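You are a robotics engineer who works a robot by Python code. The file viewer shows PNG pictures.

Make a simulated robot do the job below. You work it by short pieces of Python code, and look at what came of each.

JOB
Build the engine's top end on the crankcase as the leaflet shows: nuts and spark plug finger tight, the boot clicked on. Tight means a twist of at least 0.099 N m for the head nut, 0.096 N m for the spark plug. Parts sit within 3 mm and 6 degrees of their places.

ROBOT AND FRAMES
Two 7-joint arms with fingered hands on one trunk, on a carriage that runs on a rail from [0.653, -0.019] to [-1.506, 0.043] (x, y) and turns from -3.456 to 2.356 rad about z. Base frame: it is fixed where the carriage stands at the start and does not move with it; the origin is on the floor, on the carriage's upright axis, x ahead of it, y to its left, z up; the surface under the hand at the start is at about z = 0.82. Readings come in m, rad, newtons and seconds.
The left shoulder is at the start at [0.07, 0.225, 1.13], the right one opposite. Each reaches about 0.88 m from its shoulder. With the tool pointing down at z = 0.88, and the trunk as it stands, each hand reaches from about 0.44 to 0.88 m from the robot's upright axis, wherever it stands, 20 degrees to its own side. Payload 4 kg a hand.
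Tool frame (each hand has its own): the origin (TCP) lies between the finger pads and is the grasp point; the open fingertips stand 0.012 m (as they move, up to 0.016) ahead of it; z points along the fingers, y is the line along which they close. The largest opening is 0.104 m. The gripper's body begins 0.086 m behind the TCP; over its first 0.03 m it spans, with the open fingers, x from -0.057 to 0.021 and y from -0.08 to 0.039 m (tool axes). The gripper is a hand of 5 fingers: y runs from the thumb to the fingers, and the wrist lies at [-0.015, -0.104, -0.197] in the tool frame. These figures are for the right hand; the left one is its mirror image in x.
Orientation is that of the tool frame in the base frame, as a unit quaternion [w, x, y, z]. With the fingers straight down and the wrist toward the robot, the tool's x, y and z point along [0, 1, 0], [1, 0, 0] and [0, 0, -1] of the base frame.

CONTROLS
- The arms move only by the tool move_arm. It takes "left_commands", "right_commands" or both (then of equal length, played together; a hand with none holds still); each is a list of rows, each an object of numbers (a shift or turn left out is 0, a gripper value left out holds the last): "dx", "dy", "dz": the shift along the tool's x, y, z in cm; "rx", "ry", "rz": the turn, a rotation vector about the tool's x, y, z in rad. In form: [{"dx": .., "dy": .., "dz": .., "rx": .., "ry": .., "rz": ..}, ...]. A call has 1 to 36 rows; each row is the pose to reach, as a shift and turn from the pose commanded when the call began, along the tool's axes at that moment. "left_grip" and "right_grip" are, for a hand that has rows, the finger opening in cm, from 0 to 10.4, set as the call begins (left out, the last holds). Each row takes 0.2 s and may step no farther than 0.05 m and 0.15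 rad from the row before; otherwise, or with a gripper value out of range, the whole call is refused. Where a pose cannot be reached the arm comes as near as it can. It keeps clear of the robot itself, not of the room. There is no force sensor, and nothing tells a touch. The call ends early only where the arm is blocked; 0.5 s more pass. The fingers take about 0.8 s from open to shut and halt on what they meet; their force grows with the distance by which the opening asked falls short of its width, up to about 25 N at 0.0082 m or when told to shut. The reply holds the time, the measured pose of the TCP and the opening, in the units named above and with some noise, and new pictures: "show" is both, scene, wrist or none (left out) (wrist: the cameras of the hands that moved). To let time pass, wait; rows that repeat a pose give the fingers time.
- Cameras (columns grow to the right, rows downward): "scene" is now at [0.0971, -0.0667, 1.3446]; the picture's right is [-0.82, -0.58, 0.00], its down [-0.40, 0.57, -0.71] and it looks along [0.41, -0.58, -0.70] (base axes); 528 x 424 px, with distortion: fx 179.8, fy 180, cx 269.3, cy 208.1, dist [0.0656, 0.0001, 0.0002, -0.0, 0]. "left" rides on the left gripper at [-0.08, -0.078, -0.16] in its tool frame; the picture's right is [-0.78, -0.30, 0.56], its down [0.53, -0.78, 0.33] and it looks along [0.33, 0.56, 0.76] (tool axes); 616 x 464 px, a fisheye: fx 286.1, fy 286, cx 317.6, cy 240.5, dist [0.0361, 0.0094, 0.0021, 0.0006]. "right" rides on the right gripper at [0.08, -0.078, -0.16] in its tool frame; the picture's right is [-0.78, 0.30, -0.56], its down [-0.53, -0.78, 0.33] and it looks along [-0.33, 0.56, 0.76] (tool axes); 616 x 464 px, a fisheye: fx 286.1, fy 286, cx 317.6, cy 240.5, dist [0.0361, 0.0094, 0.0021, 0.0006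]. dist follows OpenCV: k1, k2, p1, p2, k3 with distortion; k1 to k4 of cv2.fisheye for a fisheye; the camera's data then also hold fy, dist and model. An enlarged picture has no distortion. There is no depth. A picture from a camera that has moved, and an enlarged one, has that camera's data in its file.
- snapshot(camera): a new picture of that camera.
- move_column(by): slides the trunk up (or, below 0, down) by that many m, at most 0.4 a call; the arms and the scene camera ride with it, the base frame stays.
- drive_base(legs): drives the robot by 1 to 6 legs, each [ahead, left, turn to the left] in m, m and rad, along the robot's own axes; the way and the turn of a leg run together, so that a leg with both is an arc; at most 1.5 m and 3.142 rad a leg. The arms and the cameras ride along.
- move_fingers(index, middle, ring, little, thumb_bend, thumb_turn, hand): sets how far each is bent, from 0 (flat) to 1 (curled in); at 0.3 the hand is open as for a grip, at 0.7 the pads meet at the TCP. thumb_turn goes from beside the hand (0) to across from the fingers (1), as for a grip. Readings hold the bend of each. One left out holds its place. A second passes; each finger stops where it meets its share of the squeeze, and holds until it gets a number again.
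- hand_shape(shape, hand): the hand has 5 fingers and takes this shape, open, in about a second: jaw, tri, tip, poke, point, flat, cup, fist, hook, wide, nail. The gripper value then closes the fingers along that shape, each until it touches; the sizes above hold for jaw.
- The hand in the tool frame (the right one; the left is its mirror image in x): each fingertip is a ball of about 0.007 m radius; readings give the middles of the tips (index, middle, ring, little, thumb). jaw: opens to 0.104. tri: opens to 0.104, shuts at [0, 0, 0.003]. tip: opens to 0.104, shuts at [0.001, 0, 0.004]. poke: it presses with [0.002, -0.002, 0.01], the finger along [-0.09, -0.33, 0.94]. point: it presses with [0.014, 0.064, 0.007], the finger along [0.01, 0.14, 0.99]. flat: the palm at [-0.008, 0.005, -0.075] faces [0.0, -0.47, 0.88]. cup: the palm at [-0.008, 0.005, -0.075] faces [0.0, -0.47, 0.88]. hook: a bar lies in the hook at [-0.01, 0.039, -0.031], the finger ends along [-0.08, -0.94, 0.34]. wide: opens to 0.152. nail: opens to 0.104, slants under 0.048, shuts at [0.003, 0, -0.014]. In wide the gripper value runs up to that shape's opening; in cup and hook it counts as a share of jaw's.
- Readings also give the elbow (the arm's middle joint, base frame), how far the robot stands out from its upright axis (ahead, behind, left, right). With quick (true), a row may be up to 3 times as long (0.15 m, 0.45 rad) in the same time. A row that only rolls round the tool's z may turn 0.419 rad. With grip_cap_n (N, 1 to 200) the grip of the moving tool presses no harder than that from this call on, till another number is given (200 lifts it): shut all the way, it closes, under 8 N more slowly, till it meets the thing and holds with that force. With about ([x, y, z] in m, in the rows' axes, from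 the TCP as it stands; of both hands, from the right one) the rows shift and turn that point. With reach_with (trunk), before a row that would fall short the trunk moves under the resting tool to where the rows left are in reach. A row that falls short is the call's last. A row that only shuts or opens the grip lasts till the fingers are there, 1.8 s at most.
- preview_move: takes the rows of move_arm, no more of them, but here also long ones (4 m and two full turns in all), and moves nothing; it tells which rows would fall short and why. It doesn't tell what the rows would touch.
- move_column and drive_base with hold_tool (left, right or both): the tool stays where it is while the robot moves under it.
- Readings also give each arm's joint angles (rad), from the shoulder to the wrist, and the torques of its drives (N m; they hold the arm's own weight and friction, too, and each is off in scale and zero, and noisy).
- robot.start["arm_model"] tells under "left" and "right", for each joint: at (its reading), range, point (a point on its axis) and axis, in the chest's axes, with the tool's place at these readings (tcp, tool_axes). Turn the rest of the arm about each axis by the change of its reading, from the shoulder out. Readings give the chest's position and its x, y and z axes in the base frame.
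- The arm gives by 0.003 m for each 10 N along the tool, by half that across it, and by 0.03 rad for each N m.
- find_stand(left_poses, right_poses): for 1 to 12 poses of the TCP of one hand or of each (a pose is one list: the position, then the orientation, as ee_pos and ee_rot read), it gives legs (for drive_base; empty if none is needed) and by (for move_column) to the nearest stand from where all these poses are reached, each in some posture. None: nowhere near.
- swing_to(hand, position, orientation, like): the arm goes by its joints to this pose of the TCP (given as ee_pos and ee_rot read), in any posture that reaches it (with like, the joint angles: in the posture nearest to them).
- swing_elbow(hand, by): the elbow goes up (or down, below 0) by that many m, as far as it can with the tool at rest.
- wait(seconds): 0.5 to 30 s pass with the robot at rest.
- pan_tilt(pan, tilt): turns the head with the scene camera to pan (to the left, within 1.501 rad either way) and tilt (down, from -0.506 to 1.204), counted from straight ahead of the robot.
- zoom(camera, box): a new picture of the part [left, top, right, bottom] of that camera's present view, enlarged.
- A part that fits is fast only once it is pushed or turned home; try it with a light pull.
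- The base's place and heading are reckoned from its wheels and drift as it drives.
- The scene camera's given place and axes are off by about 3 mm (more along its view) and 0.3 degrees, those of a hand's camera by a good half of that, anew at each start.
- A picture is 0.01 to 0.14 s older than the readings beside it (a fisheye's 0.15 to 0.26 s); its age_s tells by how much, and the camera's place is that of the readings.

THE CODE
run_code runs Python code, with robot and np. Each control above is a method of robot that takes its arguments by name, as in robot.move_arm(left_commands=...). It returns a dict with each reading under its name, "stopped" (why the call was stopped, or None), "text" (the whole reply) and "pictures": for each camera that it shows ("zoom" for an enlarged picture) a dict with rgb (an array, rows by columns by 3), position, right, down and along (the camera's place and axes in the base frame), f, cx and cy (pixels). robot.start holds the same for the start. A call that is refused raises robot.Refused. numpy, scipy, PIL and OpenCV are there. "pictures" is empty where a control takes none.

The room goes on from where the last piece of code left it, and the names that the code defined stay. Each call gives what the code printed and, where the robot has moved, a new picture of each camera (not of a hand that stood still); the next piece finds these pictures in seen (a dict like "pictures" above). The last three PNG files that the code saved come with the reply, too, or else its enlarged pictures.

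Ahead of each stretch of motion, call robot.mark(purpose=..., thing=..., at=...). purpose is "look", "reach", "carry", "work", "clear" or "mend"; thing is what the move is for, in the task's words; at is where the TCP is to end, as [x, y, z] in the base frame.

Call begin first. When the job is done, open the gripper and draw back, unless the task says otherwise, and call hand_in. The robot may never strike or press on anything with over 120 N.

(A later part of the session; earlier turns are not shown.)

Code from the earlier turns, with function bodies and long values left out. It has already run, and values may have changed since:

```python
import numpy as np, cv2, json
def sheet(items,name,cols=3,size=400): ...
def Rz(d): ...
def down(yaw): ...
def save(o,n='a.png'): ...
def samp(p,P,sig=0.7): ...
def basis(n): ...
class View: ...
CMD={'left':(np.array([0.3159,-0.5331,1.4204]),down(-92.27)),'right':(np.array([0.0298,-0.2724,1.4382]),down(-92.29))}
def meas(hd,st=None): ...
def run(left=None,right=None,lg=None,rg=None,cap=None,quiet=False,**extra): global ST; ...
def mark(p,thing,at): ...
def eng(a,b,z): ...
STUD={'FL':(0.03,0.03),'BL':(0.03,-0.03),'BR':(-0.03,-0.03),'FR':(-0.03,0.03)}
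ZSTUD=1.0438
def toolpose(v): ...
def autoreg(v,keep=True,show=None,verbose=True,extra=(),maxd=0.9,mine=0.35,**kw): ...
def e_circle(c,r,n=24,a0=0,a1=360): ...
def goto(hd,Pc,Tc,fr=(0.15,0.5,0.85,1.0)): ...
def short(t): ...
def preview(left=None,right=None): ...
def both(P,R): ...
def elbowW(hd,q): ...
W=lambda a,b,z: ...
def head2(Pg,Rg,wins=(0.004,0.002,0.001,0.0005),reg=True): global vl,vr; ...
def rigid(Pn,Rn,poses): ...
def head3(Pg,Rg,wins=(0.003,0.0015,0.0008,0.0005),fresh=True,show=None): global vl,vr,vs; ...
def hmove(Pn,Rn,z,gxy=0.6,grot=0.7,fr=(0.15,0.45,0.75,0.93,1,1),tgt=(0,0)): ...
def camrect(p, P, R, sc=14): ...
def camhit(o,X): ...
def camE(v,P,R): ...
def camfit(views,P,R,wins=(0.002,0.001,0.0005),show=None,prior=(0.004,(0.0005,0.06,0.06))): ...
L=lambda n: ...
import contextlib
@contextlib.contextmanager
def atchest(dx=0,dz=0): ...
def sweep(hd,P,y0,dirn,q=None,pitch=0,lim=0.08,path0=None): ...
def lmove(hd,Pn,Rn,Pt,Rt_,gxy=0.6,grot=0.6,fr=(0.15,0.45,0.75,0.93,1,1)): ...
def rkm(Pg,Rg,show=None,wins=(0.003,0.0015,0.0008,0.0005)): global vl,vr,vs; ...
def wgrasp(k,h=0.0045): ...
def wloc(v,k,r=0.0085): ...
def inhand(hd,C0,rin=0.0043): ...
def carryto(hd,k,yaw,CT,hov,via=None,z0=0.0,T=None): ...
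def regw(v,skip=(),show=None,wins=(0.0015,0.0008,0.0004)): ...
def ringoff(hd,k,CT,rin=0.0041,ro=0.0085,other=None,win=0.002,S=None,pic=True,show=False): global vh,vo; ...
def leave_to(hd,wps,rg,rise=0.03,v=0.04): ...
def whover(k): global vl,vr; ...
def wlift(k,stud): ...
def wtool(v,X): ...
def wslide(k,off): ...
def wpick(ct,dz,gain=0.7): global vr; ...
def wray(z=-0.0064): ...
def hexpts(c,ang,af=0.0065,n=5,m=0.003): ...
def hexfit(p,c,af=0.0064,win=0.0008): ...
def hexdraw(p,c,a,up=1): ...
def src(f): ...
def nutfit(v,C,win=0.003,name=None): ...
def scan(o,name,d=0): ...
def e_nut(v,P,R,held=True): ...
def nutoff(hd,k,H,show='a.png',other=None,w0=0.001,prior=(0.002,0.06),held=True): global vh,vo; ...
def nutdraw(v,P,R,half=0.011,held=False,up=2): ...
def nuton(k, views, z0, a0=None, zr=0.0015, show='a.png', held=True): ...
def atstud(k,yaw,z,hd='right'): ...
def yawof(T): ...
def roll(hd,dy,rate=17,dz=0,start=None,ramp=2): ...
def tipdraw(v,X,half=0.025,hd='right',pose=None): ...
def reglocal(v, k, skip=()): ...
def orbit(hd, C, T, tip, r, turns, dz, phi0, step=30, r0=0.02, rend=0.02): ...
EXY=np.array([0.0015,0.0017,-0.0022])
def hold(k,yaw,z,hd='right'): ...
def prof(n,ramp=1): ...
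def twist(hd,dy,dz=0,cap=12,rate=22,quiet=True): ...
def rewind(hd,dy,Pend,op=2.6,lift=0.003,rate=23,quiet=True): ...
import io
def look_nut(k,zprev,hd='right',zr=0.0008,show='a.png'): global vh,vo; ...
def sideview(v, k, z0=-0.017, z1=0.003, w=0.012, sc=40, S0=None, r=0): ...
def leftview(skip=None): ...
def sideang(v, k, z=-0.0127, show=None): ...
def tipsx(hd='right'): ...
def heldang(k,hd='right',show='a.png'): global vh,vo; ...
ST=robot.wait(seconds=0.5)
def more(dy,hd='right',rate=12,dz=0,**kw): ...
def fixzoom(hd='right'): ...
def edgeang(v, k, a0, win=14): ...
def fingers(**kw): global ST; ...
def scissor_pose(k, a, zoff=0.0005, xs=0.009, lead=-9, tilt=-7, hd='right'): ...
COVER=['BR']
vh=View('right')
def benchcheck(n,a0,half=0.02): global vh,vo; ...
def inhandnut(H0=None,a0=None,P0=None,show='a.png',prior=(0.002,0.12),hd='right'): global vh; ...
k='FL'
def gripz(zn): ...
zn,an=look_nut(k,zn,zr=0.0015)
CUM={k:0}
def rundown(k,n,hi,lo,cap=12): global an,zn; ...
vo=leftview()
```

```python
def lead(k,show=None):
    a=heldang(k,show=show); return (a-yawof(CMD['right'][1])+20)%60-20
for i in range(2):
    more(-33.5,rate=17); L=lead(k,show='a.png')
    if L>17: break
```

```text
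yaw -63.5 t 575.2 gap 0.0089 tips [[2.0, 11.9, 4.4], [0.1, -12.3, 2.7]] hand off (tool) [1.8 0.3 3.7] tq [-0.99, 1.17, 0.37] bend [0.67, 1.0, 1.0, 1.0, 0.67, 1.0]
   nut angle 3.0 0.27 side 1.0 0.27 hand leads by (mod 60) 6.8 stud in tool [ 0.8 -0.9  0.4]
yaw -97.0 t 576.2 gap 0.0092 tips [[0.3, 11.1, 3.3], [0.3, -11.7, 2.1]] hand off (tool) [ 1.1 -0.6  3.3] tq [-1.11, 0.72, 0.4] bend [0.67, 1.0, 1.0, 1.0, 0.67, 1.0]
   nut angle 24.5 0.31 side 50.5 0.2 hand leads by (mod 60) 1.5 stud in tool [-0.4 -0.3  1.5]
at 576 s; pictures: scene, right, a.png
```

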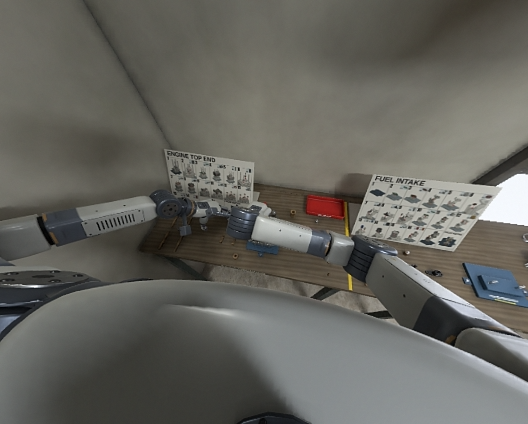

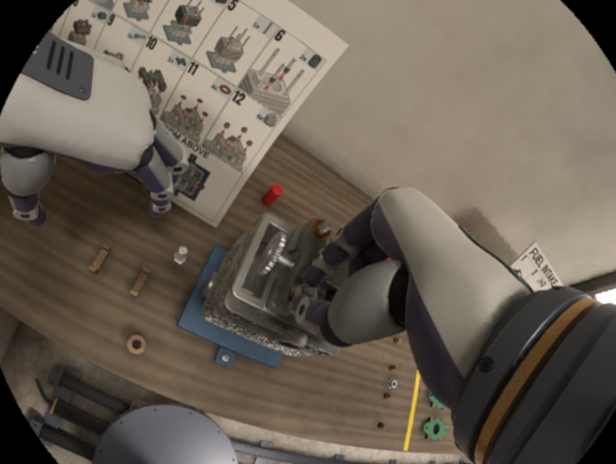

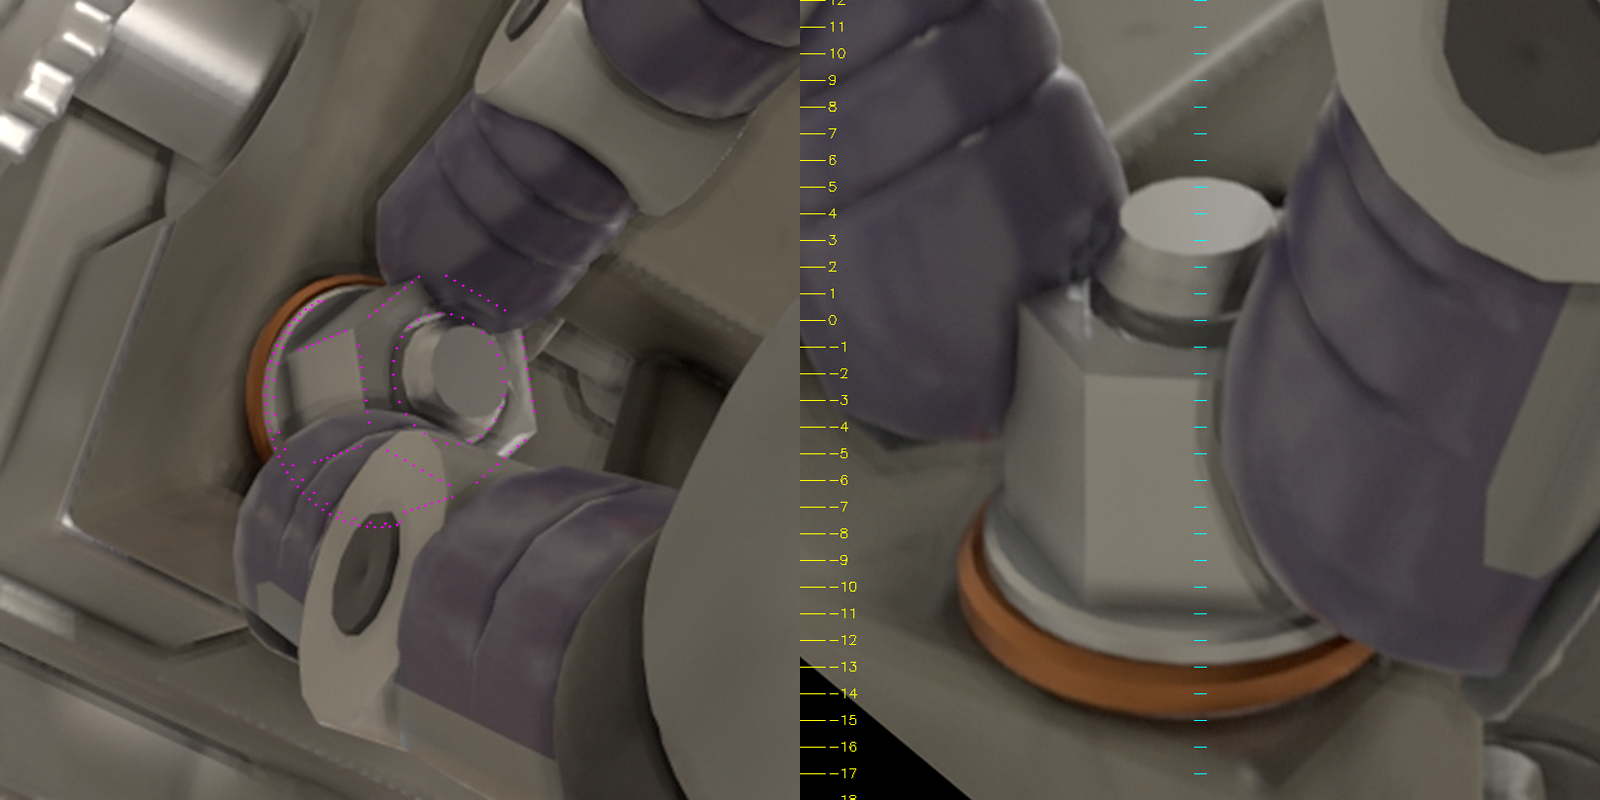

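```python
CUM[k]+=182
Pg=CMD['right'][0].copy(); mark('work','head nut',Pg+EXY)
rewind('right',124,Pg+[0,0,0.0005],op=2.4,lift=0.0015); a0_=heldang(k,show=None); print(meas('right')[0])
twist('right',-30,cap=12,rate=20); L=lead(k,show='a.png')
for i in range(4):
    if L>15: break
    more(-22,rate=22); L=lead(k,show='a.png')
```

```text
back to 27 t 579.0
   nut angle 28.0 0.4 side 24.5 0.29 hand leads by (mod 60) 1.1 stud in tool [ 0.4 -1.6  2.6]
[ 0.5165 -0.436   1.0461]
twist to -3 t 581.5 gap 0.0122 tips [[0.8, 11.2, 3.3], [0.1, -12.0, 1.7]] tq [0.17, 0.63, 0.18]
   nut angle 9.0 0.31 side 9.0 0.33 hand leads by (mod 60) 11.8 stud in tool [-0.5 -0.8  1.8]
yaw -25.0 t 582.4 gap 0.0118 tips [[0.8, 11.2, 3.3], [-1.7, -12.8, 2.1]] hand off (tool) [1.3 1.1 4.1] tq [-0.12, 0.6, 0.13] bend [0.68, 1.0, 1.0, 1.0, 0.66, 1.0]
   nut angle 50.0 0.33 side 48.5 0.32 hand leads by (mod 60) 15.0 stud in tool [-0.7 -0.4  2.3]
yaw -47.0 t 583.0 gap 0.0125 tips [[0.8, 11.2, 3.3], [-1.7, -12.8, 2.1]] hand off (tool) [1.7 0.4 4.3] tq [-0.27, 0.69, 0.27] bend [0.67, 1.0, 1.0, 1.0, 0.66, 1.0]
   nut angle 22.5 0.21 side 33.0 0.27 hand leads by (mod 60) 9.4 stud in tool [ 0.9 -1.1  1.6]
yaw -69.0 t 583.8 gap 0.0095 tips [[2.3, 5.9, 1.5], [0.0, -6.1, 0.4]] hand off (tool) [ 0.4  0.7 -1. ] tq [0.49, 0.49, 0.18] bend [0.71, 1.0, 1.0, 1.0, 0.67, 1.0]
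   nut angle 25.0 0.22 side 28.5 0.28 hand leads by (mod 60) 34.3 stud in tool [ 2.7 -0.2  5.8]
at 584 s; pictures: scene, right, a.png
```

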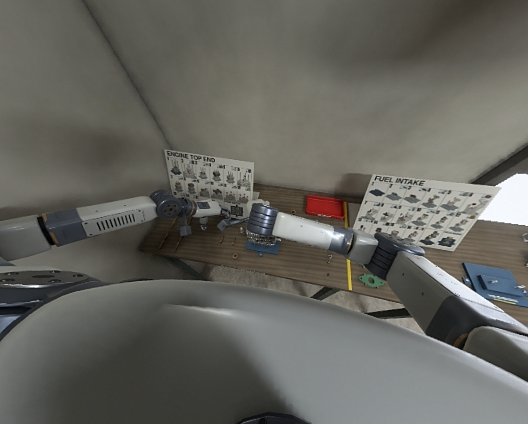

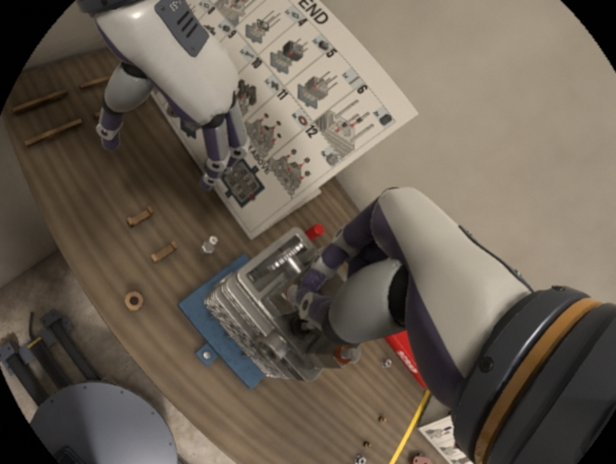

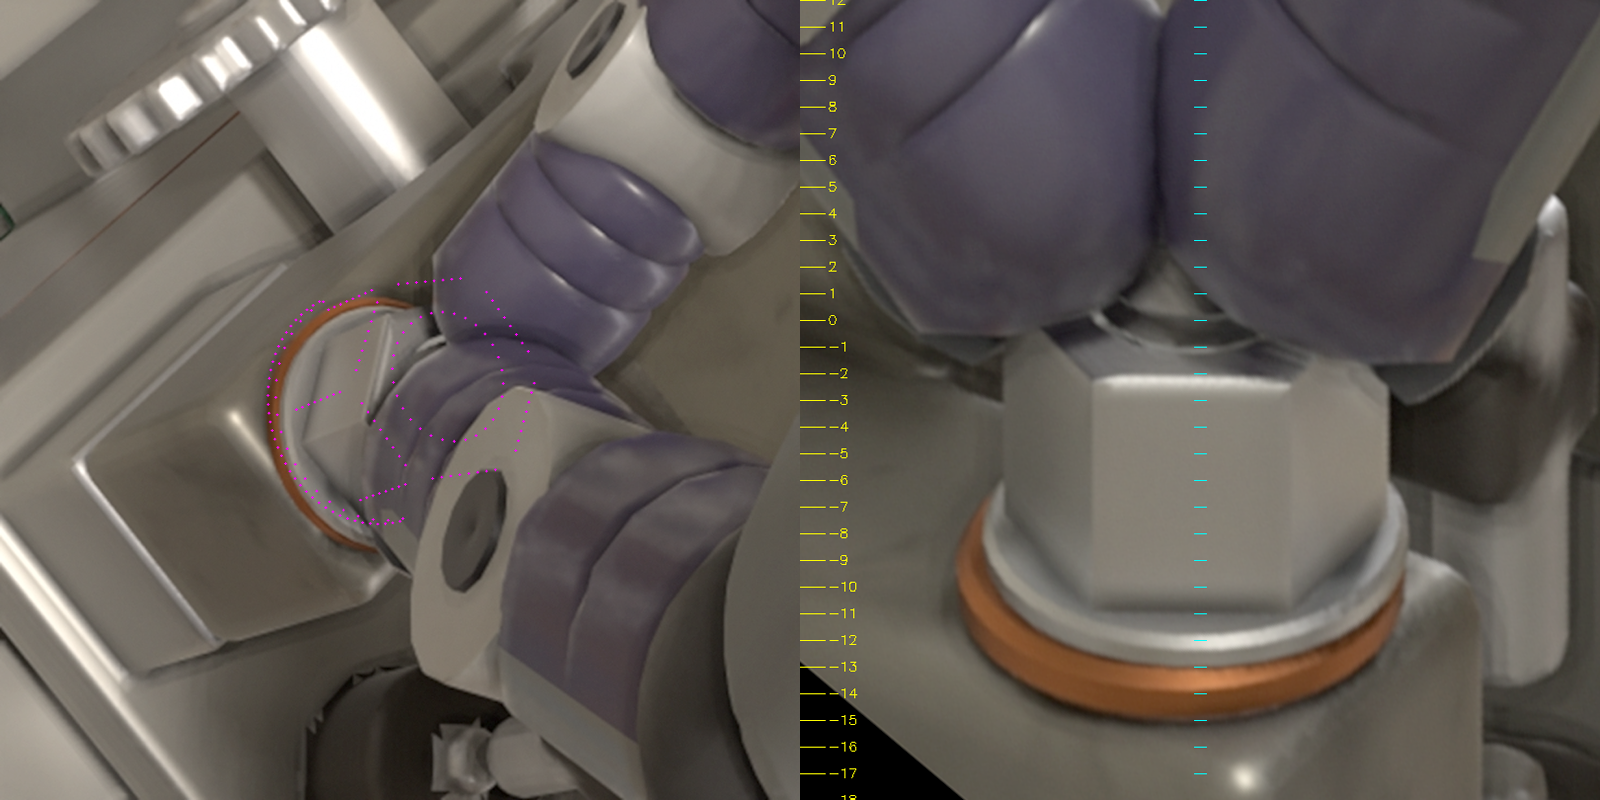

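```python
CUM[k]+=57
P,T=CMD['right']; tg=hold(k,-31.5,1.0447); mark('work','head nut',tg[0]+EXY)
run(right=[(P+[0,0,0.003],T),(P+[0,0,0.003],T@Rz(-14)),(P+[0,0,0.001],T@Rz(-30)),tg,tg],rg=2.2,cap=200,quiet=True); print(ST['t'],tipsx(),meas('right')[0]); heldang(k); print(edgeang(vo,k,28))
```

```text
585.4 [[-0.3, 18.2, 3.3], [0.1, -19.0, 2.2]] [ 0.515  -0.436   1.0431]
   nut angle 31.0 0.43 side 25.0 0.22 hand leads by (mod 60) 2.5 stud in tool [-0.6 -0.6  1.2]
(np.float64(27.0), 8.5)
at 585 s; pictures: scene, right, a.png
```

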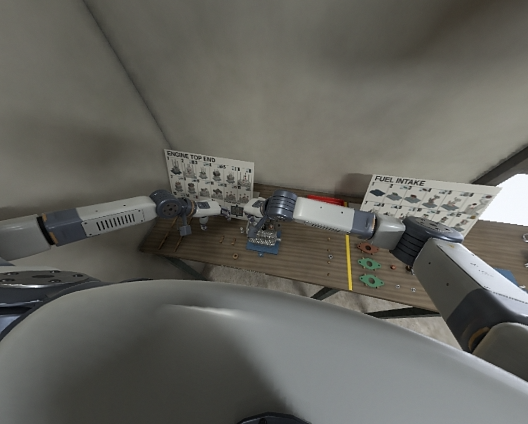

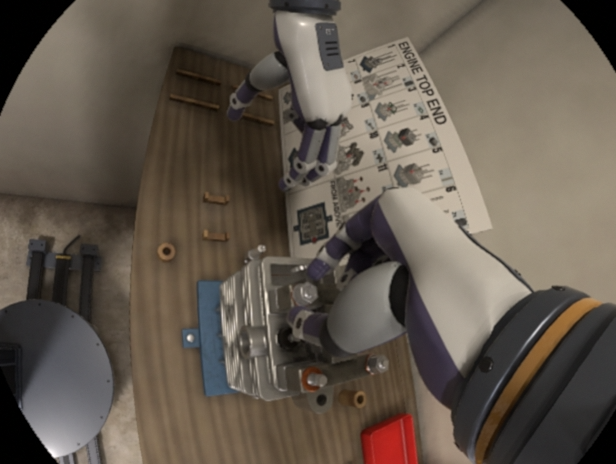

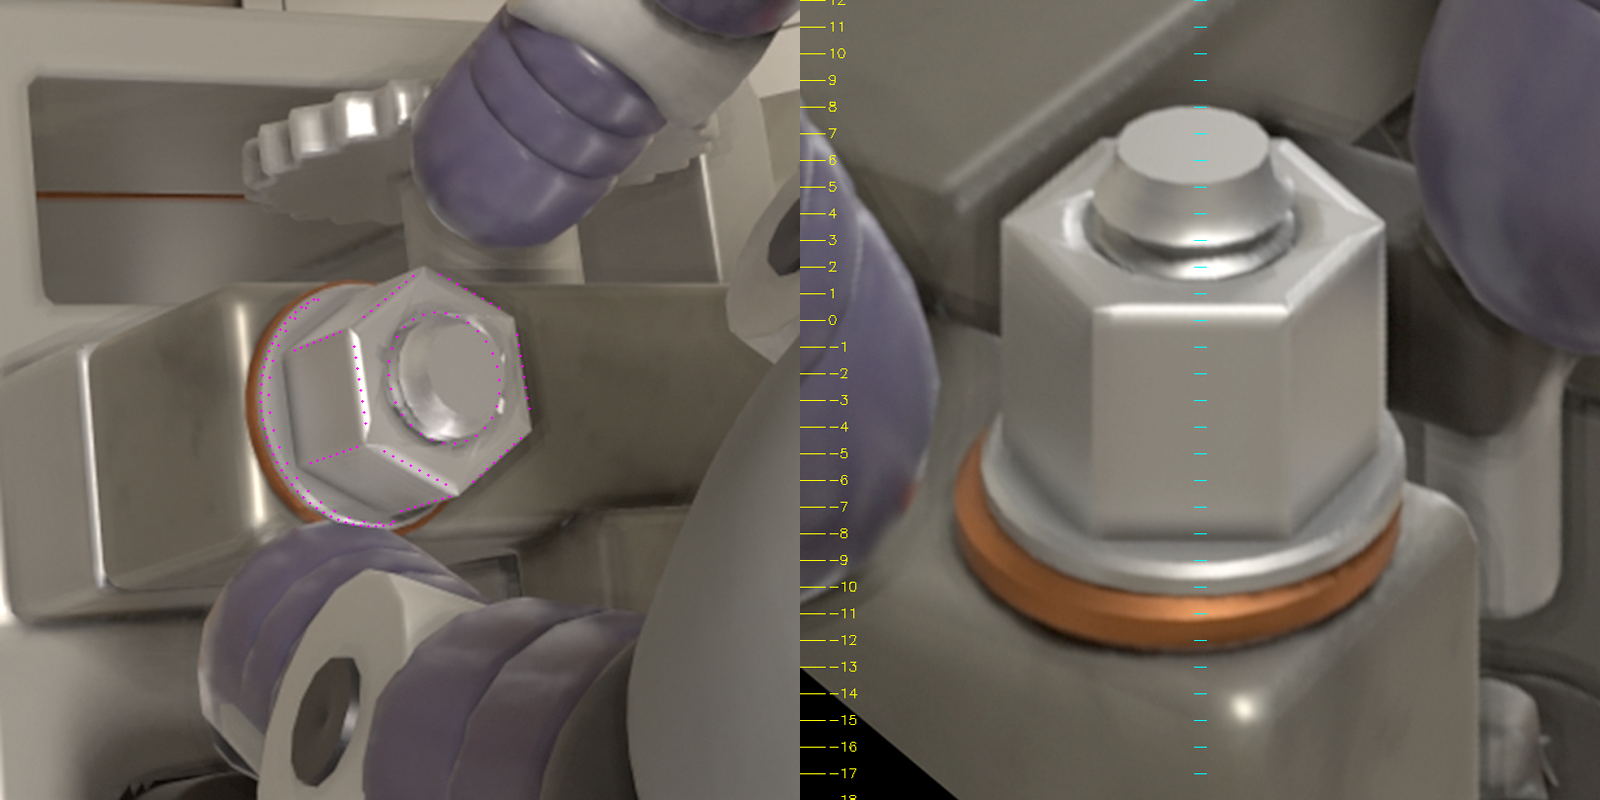

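```python
def leftview(skip=None):
    v=View('left'); St=eng(*STUD[k],ZSTUD)
    with contextlib.redirect_stdout(io.StringIO()): autoreg(v,keep=False,win=.004,mine=.3,verbose=False)
    E=[]
    for kk in STUD:
        if kk in COVER or kk!=k or ZN.get(kk,1)<ZSTUD-0.0115: E+=e_circle(eng(*STUD[kk],ZSTUD),0.003,20)
    X=np.array([e[0] for e in E]); Tn=np.array([e[1] for e in E]); d=X-v.o; d/=np.linalg.norm(d,axis=1)[:,None]; nn=np.cross(d,Tn); nn/=np.linalg.norm(nn,axis=1)[:,None]
    a,b=basis(eng(0,0,ZSTUD)-v.o); g=np.arange(-0.003,0.00301,0.0001); A_,B_=np.meshgrid(g,g); D=A_.ravel()[:,None]*a+B_.ravel()[:,None]*b; sc=0
    for j in range(0,len(X),20):
        p=v.look(X[j:j+20].mean(0),0.008); Y=X[None,j:j+20]+D[:,None]; A=samp(p,Y+nn[j:j+20]*0.00015,0.8); B=samp(p,Y-nn[j:j+20]*0.00015,0.8)
        sc=sc+np.sqrt(np.linalg.norm(A-B,axis=-1)/(A.mean(-1)+B.mean(-1)+60)).mean(1)
    sh=D[sc.argmax()]; v.o=v.o-sh; v.sh=sh; return v
ZN={'FL':ZSTUD-0.013}
vo=leftview(); print(np.round(vo.sh*1000,2),edgeang(vo,k,30))
P,T=CMD['right']; P=P+[0,0,0.0012]
run(right=[(P,T@Rz(-2))],quiet=True)
run(right=[CMD['right']],rg=0,cap=16,quiet=True); print(ST['t'],ST['right_finger_gap'],tipsx(),ST['right_joint torques'][4:],meas('right')[0]); heldang(k); print(edgeang(vo,k,30))
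```

```text
[-0.06 -0.12  0.29] (np.float64(29.0), 16.6)
587.4 0.0092 [[4.2, 10.2, 4.1], [1.4, -12.0, 2.4]] [0.18, 0.52, 0.13] [ 0.5157 -0.4379  1.0445]
   nut angle 6.5 0.23 side 27.5 0.28 hand leads by (mod 60) 36.2 stud in tool [ 2.4 -0.2  3.3]
(np.float64(44.0), 5.5)
at 587 s; pictures: scene, right, a.png
```

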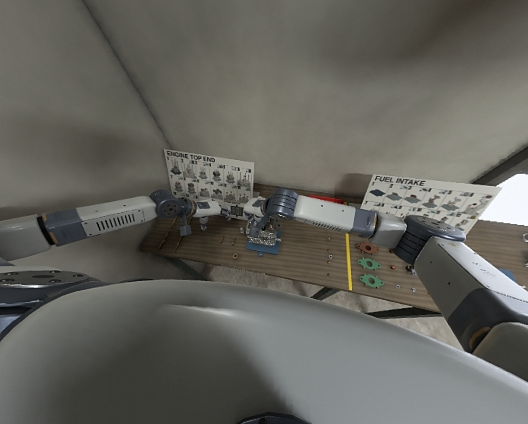

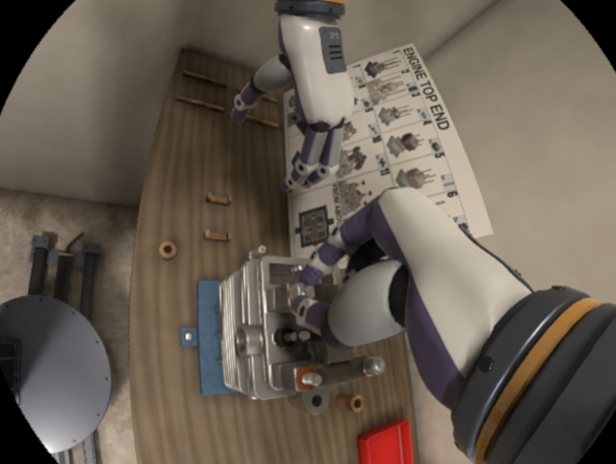

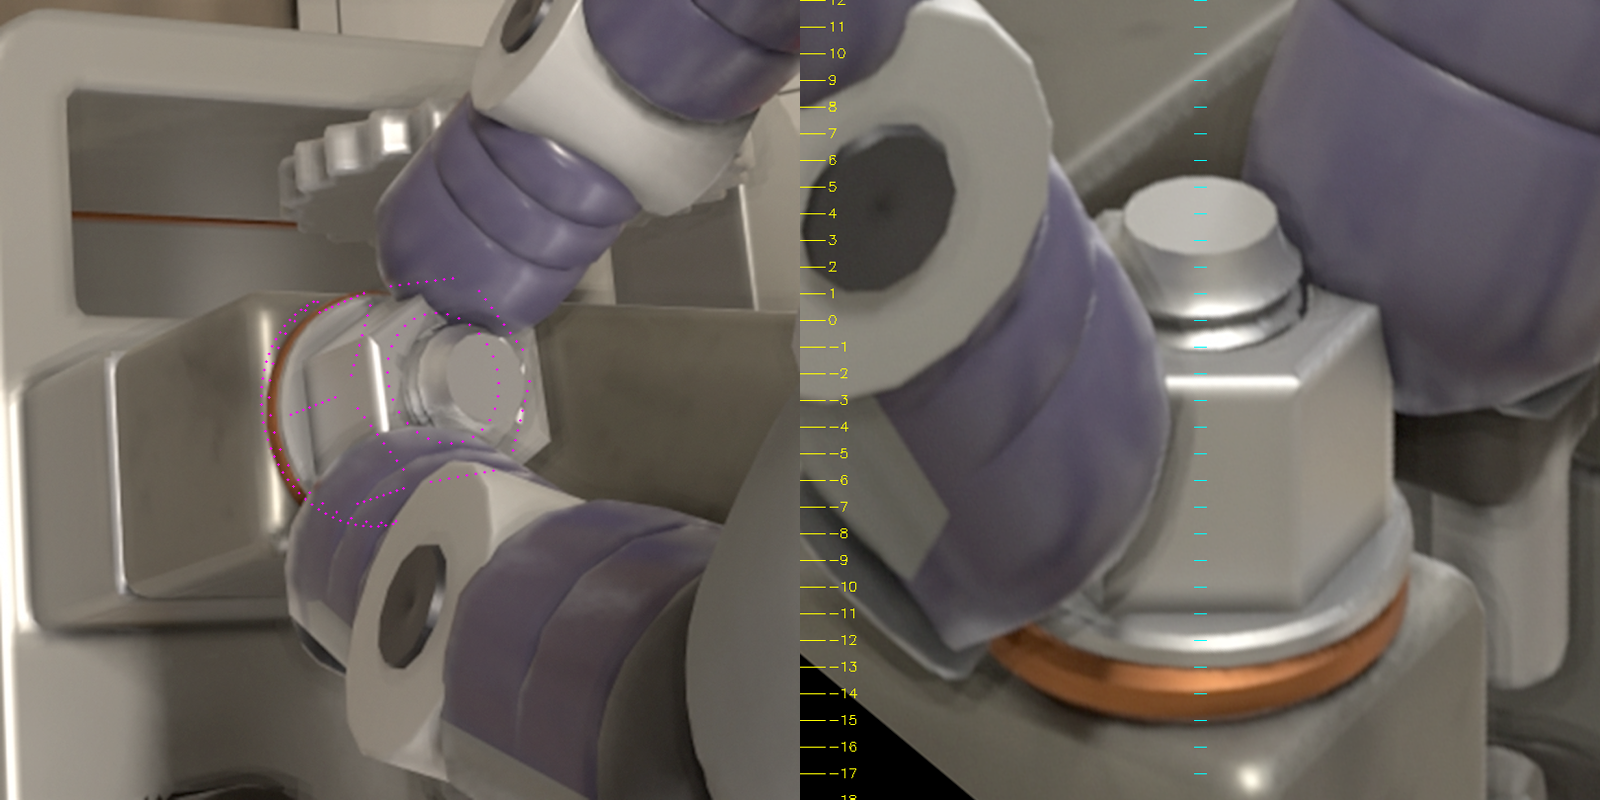

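```python
fingers(thumb_turn=0.94); heldang(k); print(edgeang(vo,k,24,win=10))
```

```text
{'thumb_turn': 0.94, 'hand': 'right'} t 588.7 None gap 0.0 shape fingers tips [[3.9, 3.7, 1.6], [13.7, 1.8, -2.2]] hand off (tool) [4.7 3.7 0.3] tq [-0.24, -0.66, -0.21] bend [0.72, 0.99, 1.0, 1.0, 0.73, 0.95]
   nut angle 56.5 0.18 side 27.5 0.23 hand leads by (mod 60) 25.8 stud in tool [-3.3 -4.5  4.9]
(np.float64(23.5), 7.6)
at 589 s; pictures: scene, right, a.png
```

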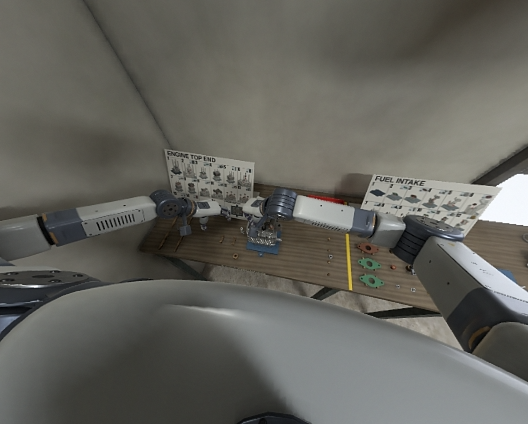

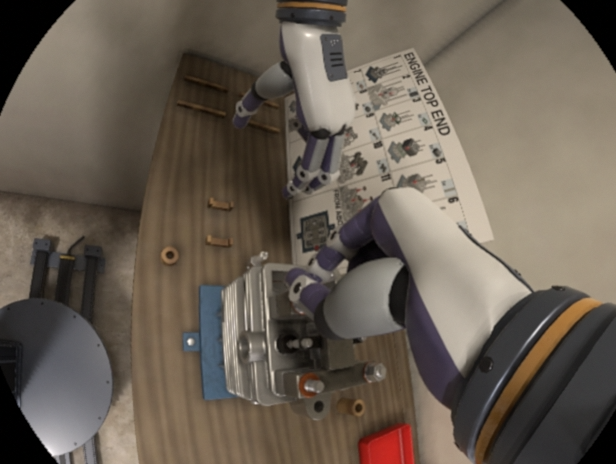

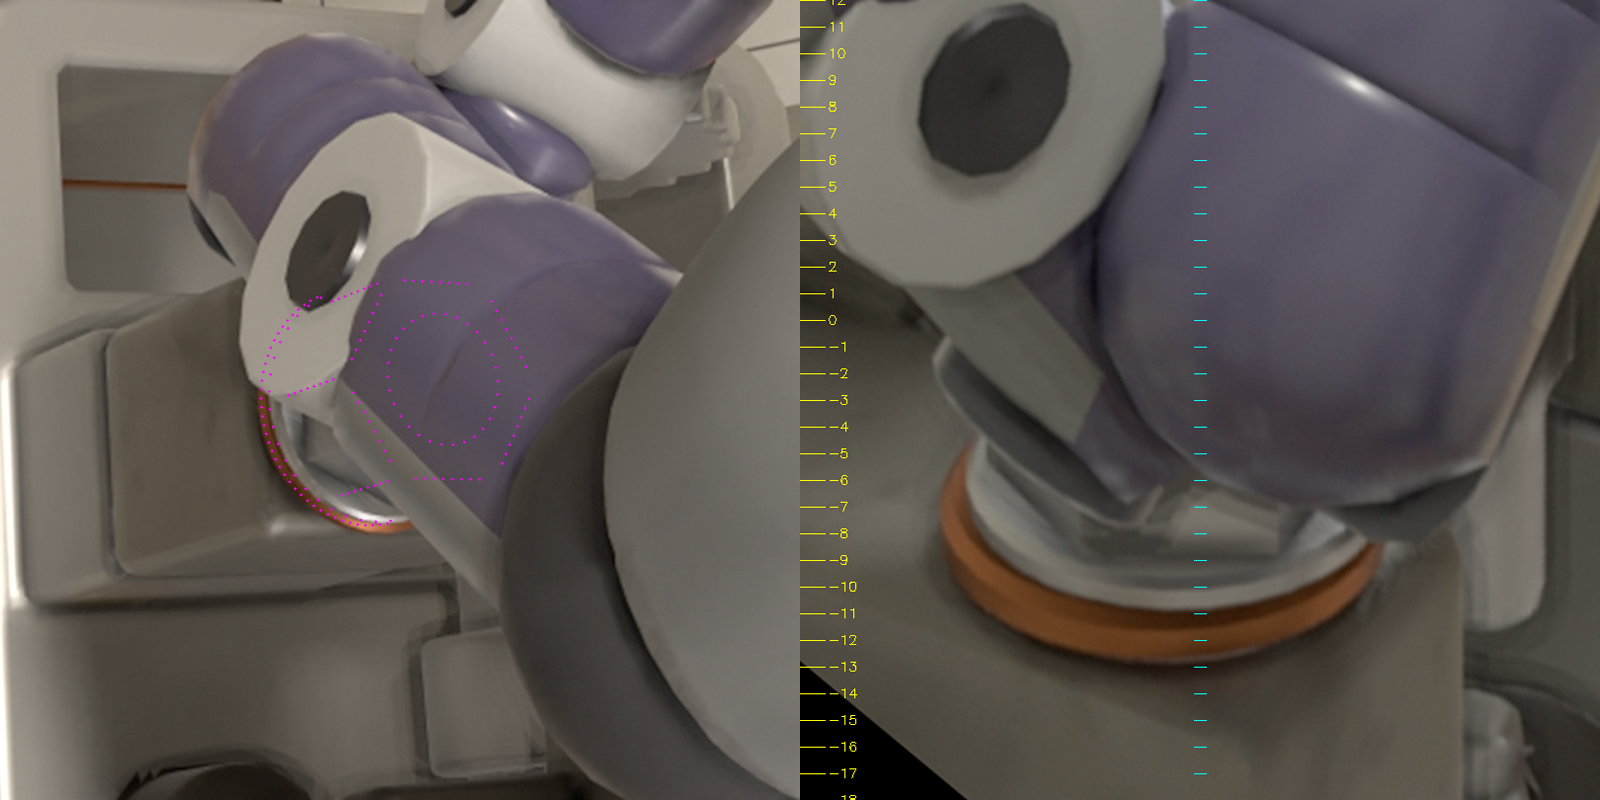

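```python
fingers(index=0.6,thumb_bend=0.58,thumb_turn=0.88); heldang(k); print(edgeang(vo,k,24,win=10))
```

```text
{'index': 0.6, 'thumb_bend': 0.58, 'thumb_turn': 0.88, 'hand': 'right'} t 590.0 None gap 0.0334 shape fingers tips [[5.4, 19.8, 4.4], [17.3, -26.7, 3.2]] hand off (tool) [0.5 0.3 3.7] tq [-0.16, 0.58, 0.1] bend [0.6, 0.99, 1.0, 1.0, 0.58, 0.92]
   nut angle 46.0 0.27 side 25.0 0.46 hand leads by (mod 60) 15.4 stud in tool [ 1.1 -0.9  2.2]
(np.float64(23.5), 14.8)
at 590 s; pictures: scene, right, a.png
```

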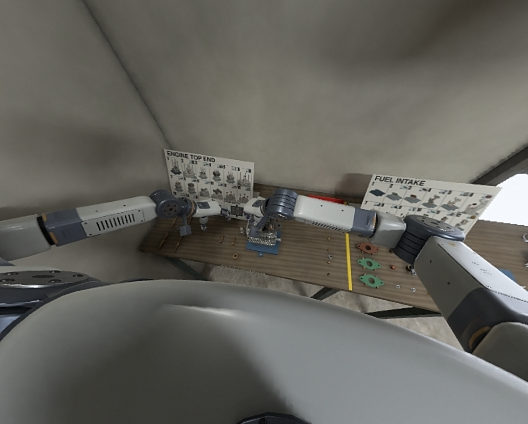

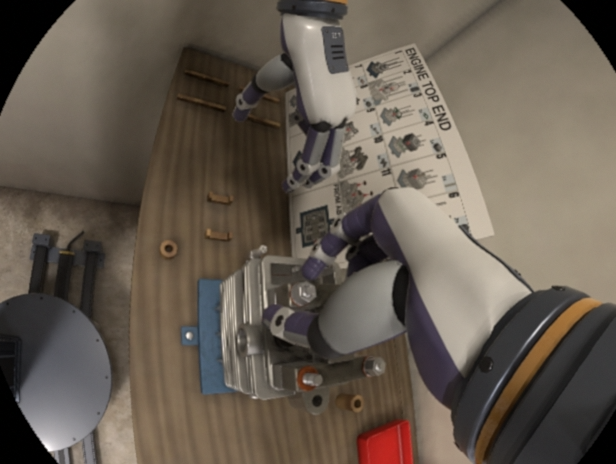

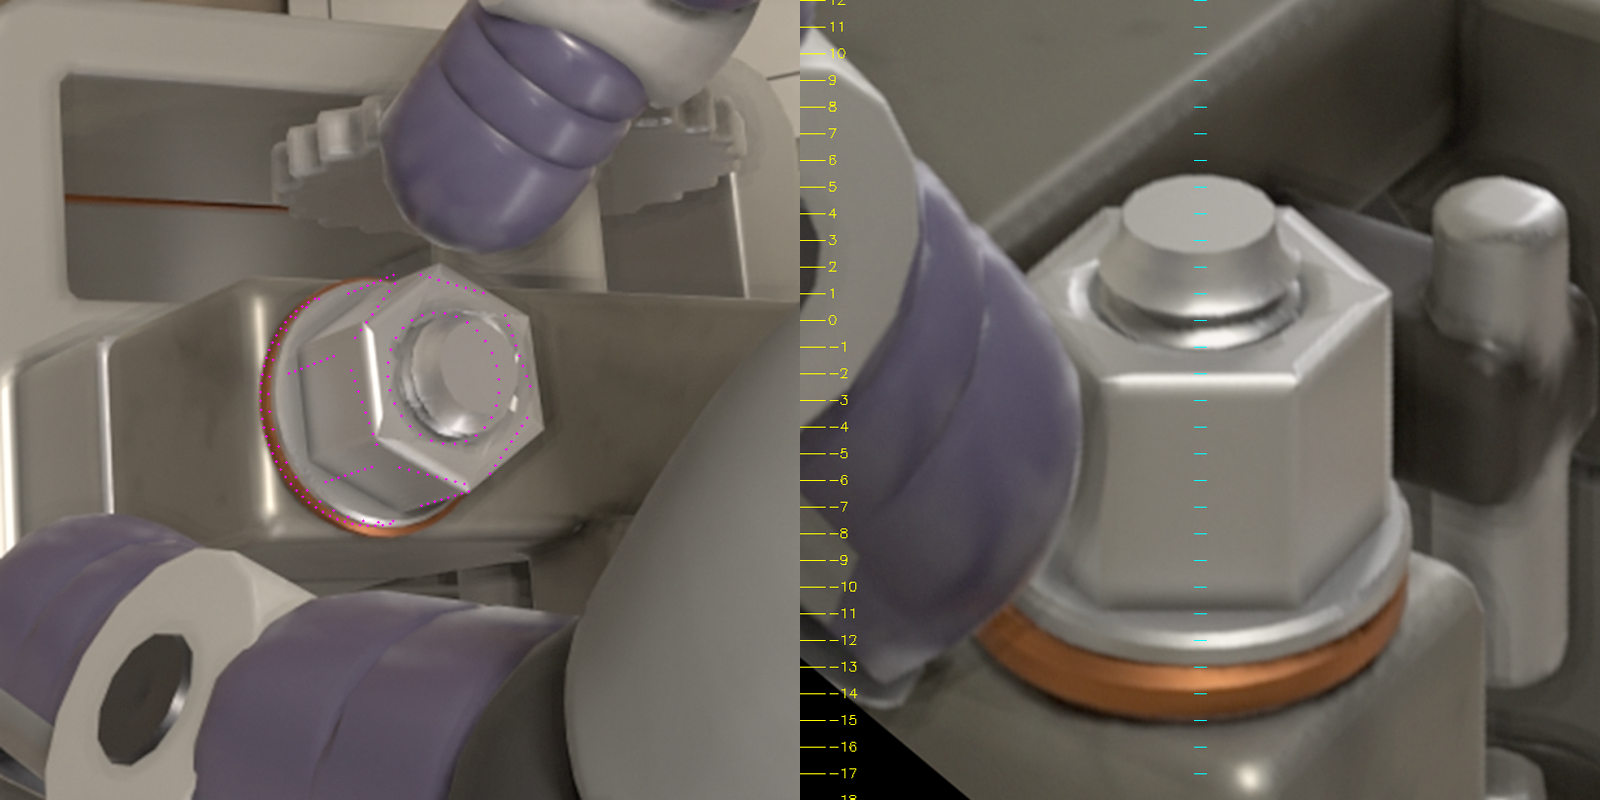

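```python
def scissor_pose(k,a,zt=1.0434,xs=0.0122,lead=-10):
    T=down(a-lead); return eng(*STUD[k],zt)-T@np.array([xs,0,0])-EXY,T
tg=scissor_pose(k,-29.5); mark('work','head nut',tg[0]+EXY)
run(right=goto('right',*tg,fr=(0.3,0.75,1,1)),cap=18,quiet=True); print(ST['t'],tipsx(),ST['right_joint torques'],meas('right')[0]); heldang(k); Z=[fixzoom()]
```

```text
591.0 [[6.1, 20.3, 3.4], [17.3, -26.7, 3.2]] [17.35, -3.25, 4.92, 3.16, 0.0, 0.7, 0.06] [ 0.5111 -0.4488  1.0419]
   nut angle 28.5 0.35 side 29.0 0.45 hand leads by (mod 60) -11.9 stud in tool [11.5 -0.4 -0.2]
at 591 s; pictures: scene, right, a.png
```

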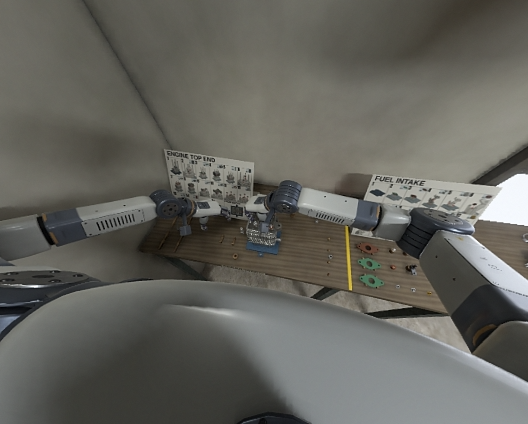

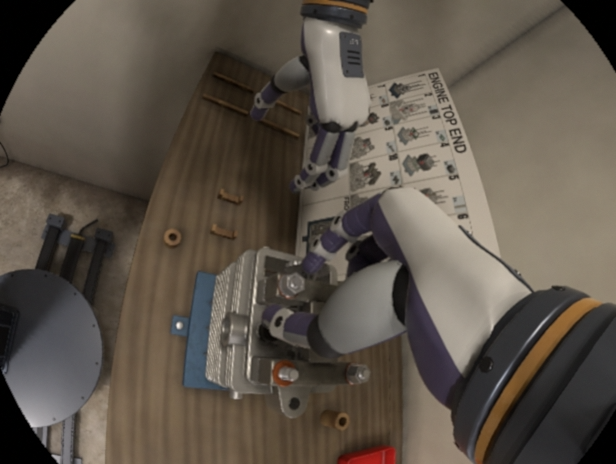

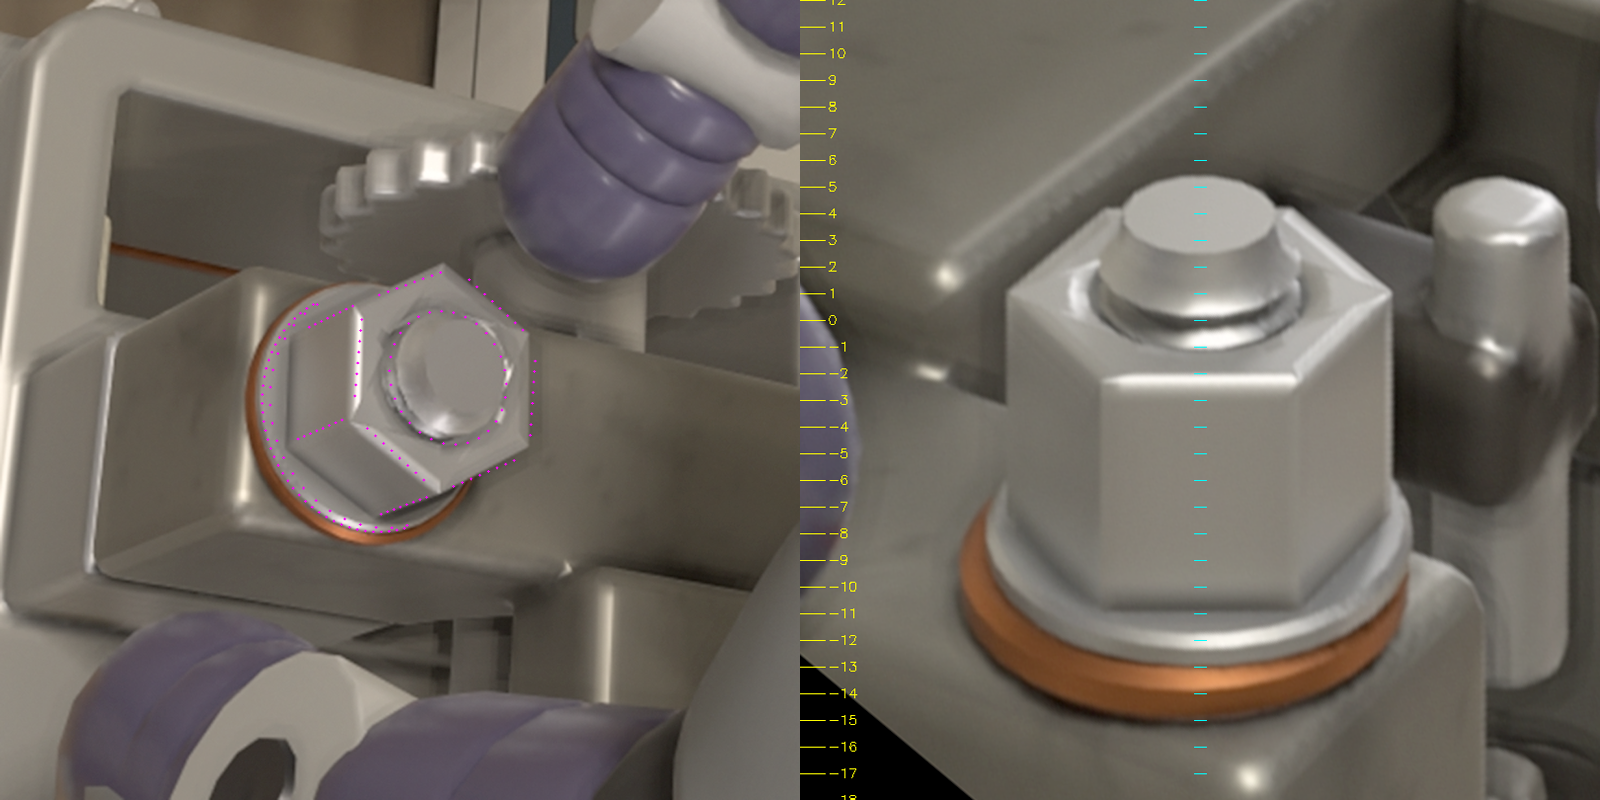

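```python
tq0=np.array(ST['right_joint torques'])
fingers(index=0.78,thumb_bend=0.78); print(np.round(np.array(ST['right_joint torques'])-tq0,2)); heldang(k); Z.append(fixzoom())
```

```text
{'index': 0.78, 'thumb_bend': 0.78, 'hand': 'right'} t 592.2 None gap 0.0038 shape fingers tips [[6.1, 8.2, 0.4], [17.2, -6.8, -0.2]] hand off (tool) [-2.6 -3.1  3. ] tq [0.31, 2.36, 0.48] bend [0.71, 0.99, 1.0, 1.0, 0.69, 0.93]
[ 0.08 -5.73  1.18  1.59  0.31  1.66  0.42]
   nut angle 27.0 0.27 side 30.0 0.31 hand leads by (mod 60) -13.4 stud in tool [16.1  4.2 -1.1]
at 592 s; pictures: scene, right, a.png
```

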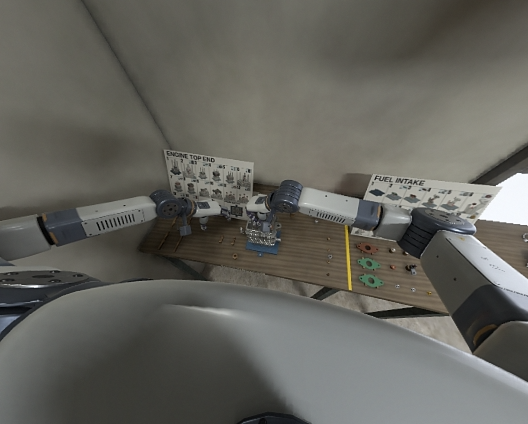

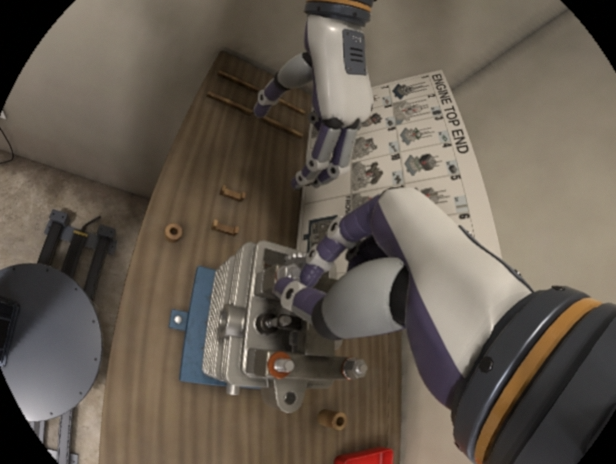

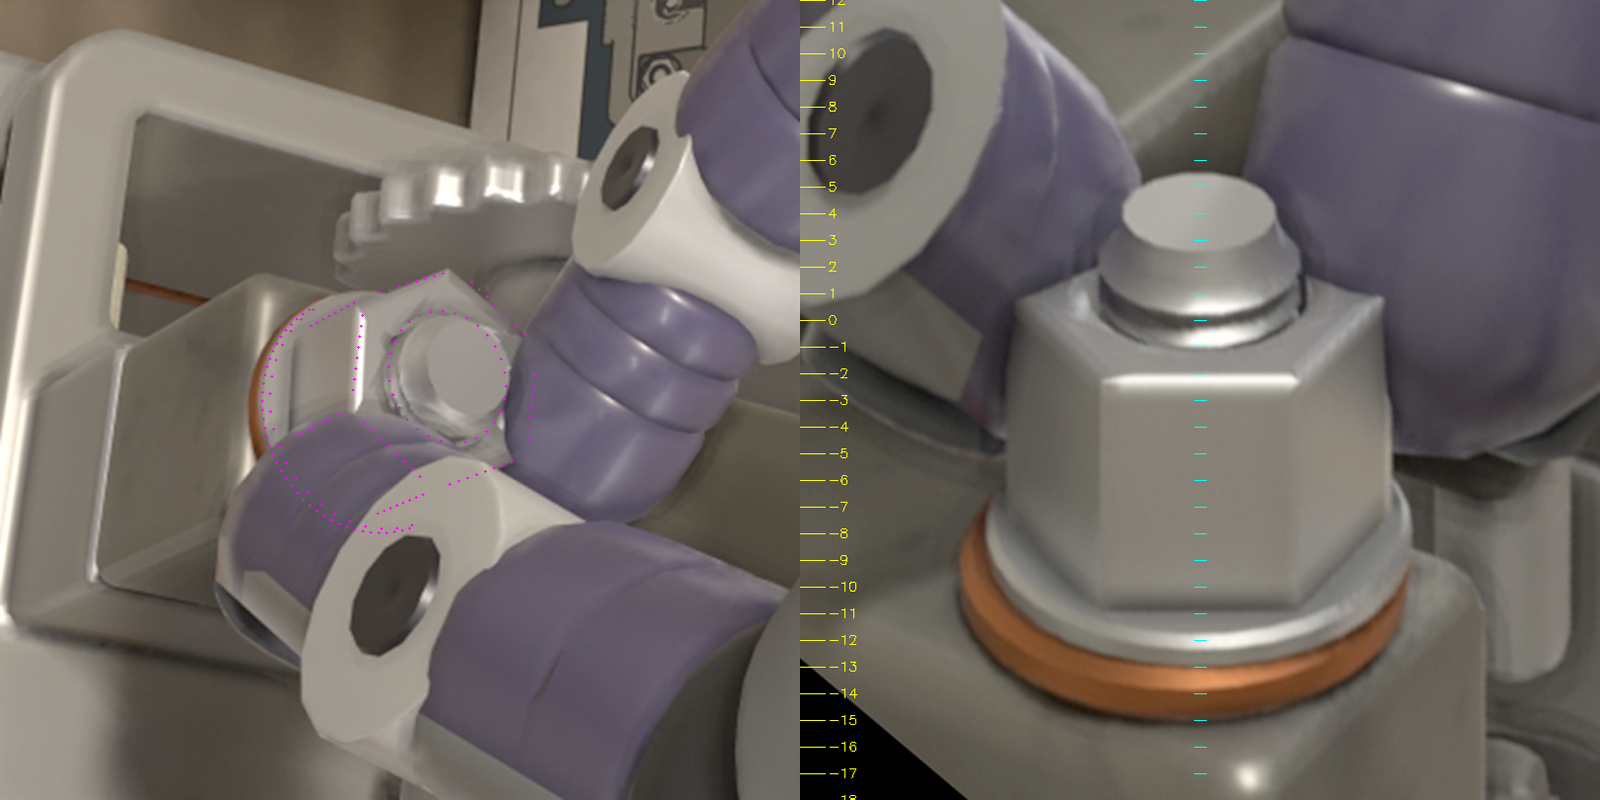

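```python
mark('mend','head nut',CMD['right'][0]+EXY)
fingers(index=0.6,thumb_bend=0.6,thumb_turn=0.925)
tg=scissor_pose(k,-30.5,zt=1.0422,xs=0.0086,lead=5); mark('work','head nut',tg[0]+EXY)
run(right=goto('right',*tg,fr=(0.3,0.75,1,1)),cap=22,quiet=True); print(ST['t'],tipsx(),ST['right_joint torques'],meas('right')[0])
def studtool(k,hd='right',show='a.png',a0=None,half=0.02):
    # the nut's place in the tool, by its whole outline in the hand camera
    global vh,vo
    vo=leftview(); vh=View(hd); P,T=toolpose(vh); Pk=eng(*STUD[k],ZSTUD-0.0131); a=a0
    E=e_nut(vh,Pk,Rz(a),False)+e_circle(np.array([0,0,0.0131]),0.003,30); p=vh.look(Pk+[0,0,0.008],0.02)
    X=Pk+np.array([e[0] for e in E])@Rz(a).T; Tn=np.array([e[1] for e in E])@Rz(a).T; d=X-vh.o; d/=np.linalg.norm(d,axis=1)[:,None]; nn=np.cross(d,Tn); nn/=np.linalg.norm(nn,axis=1)[:,None]
    g=np.arange(-0.004,0.00401,0.0001); D=np.stack(np.meshgrid(g,g),-1).reshape(-1,2); D=np.c_[D,0*D[:,0]]; Y=X[None]+D[:,None]
    A=samp(p,Y+nn*0.00015,0.8); B=samp(p,Y-nn*0.00015,0.8); sc=np.sqrt(np.linalg.norm(A-B,axis=-1)/(A.mean(-1)+B.mean(-1)+60)).mean(1); sh=D[sc.argmax()]; vh.o=vh.o-sh
    c=T.T@(eng(*STUD[k],ZSTUD-0.004)+sh-P); tp=np.array(ST[hd+'_fingertips'])[[0,4]]; th=np.radians((a-yawof(T)+30)%60-30); n=np.array([np.sin(th),np.cos(th)]); t=np.array([np.cos(th),-np.sin(th)])
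    r=(tp-c)[:,:2]*1000; print('   nut in tool',np.round(c*1000,1),'lead',round(np.degrees(th),1),'index: along flat',round(-r[0]@t,1),'out',round(r[0]@n,1),'| thumb: along flat',round(r[1]@t,1),'out',round(-r[1]@n,1),'score',round(float(sc.max()),2))
    if show: sheet([nutdraw(vh,Pk,Rz(a),half),sideview(vo,k,z0=-0.018,z1=0.012,w=0.015,r=0.008,sc=27)],show,2,800)
    return c
c=studtool(k,a0=29.5)
```

```text
{'index': 0.6, 'thumb_bend': 0.6, 'thumb_turn': 0.925, 'hand': 'right'} t 593.5 None gap 0.025 shape fingers tips [[5.9, 17.4, 1.2], [10.5, -22.0, 2.5]] hand off (tool) [0.2 1.5 3.1] tq [-0.04, 0.59, 0.07] bend [0.63, 0.99, 1.0, 1.0, 0.6, 0.95]
594.6 [[6.0, 20.3, 4.3], [10.5, -21.8, 3.2]] [15.93, -3.8, 4.78, 4.13, -0.22, 0.44, 0.12] [ 0.5111 -0.4433  1.0415]
   nut in tool [10.  -0.5  1.3] lead 5.1 index: along flat 5.9 out 20.4 | thumb: along flat 2.3 out 21.2 score 0.37
at 595 s; pictures: scene, right, a.png
```

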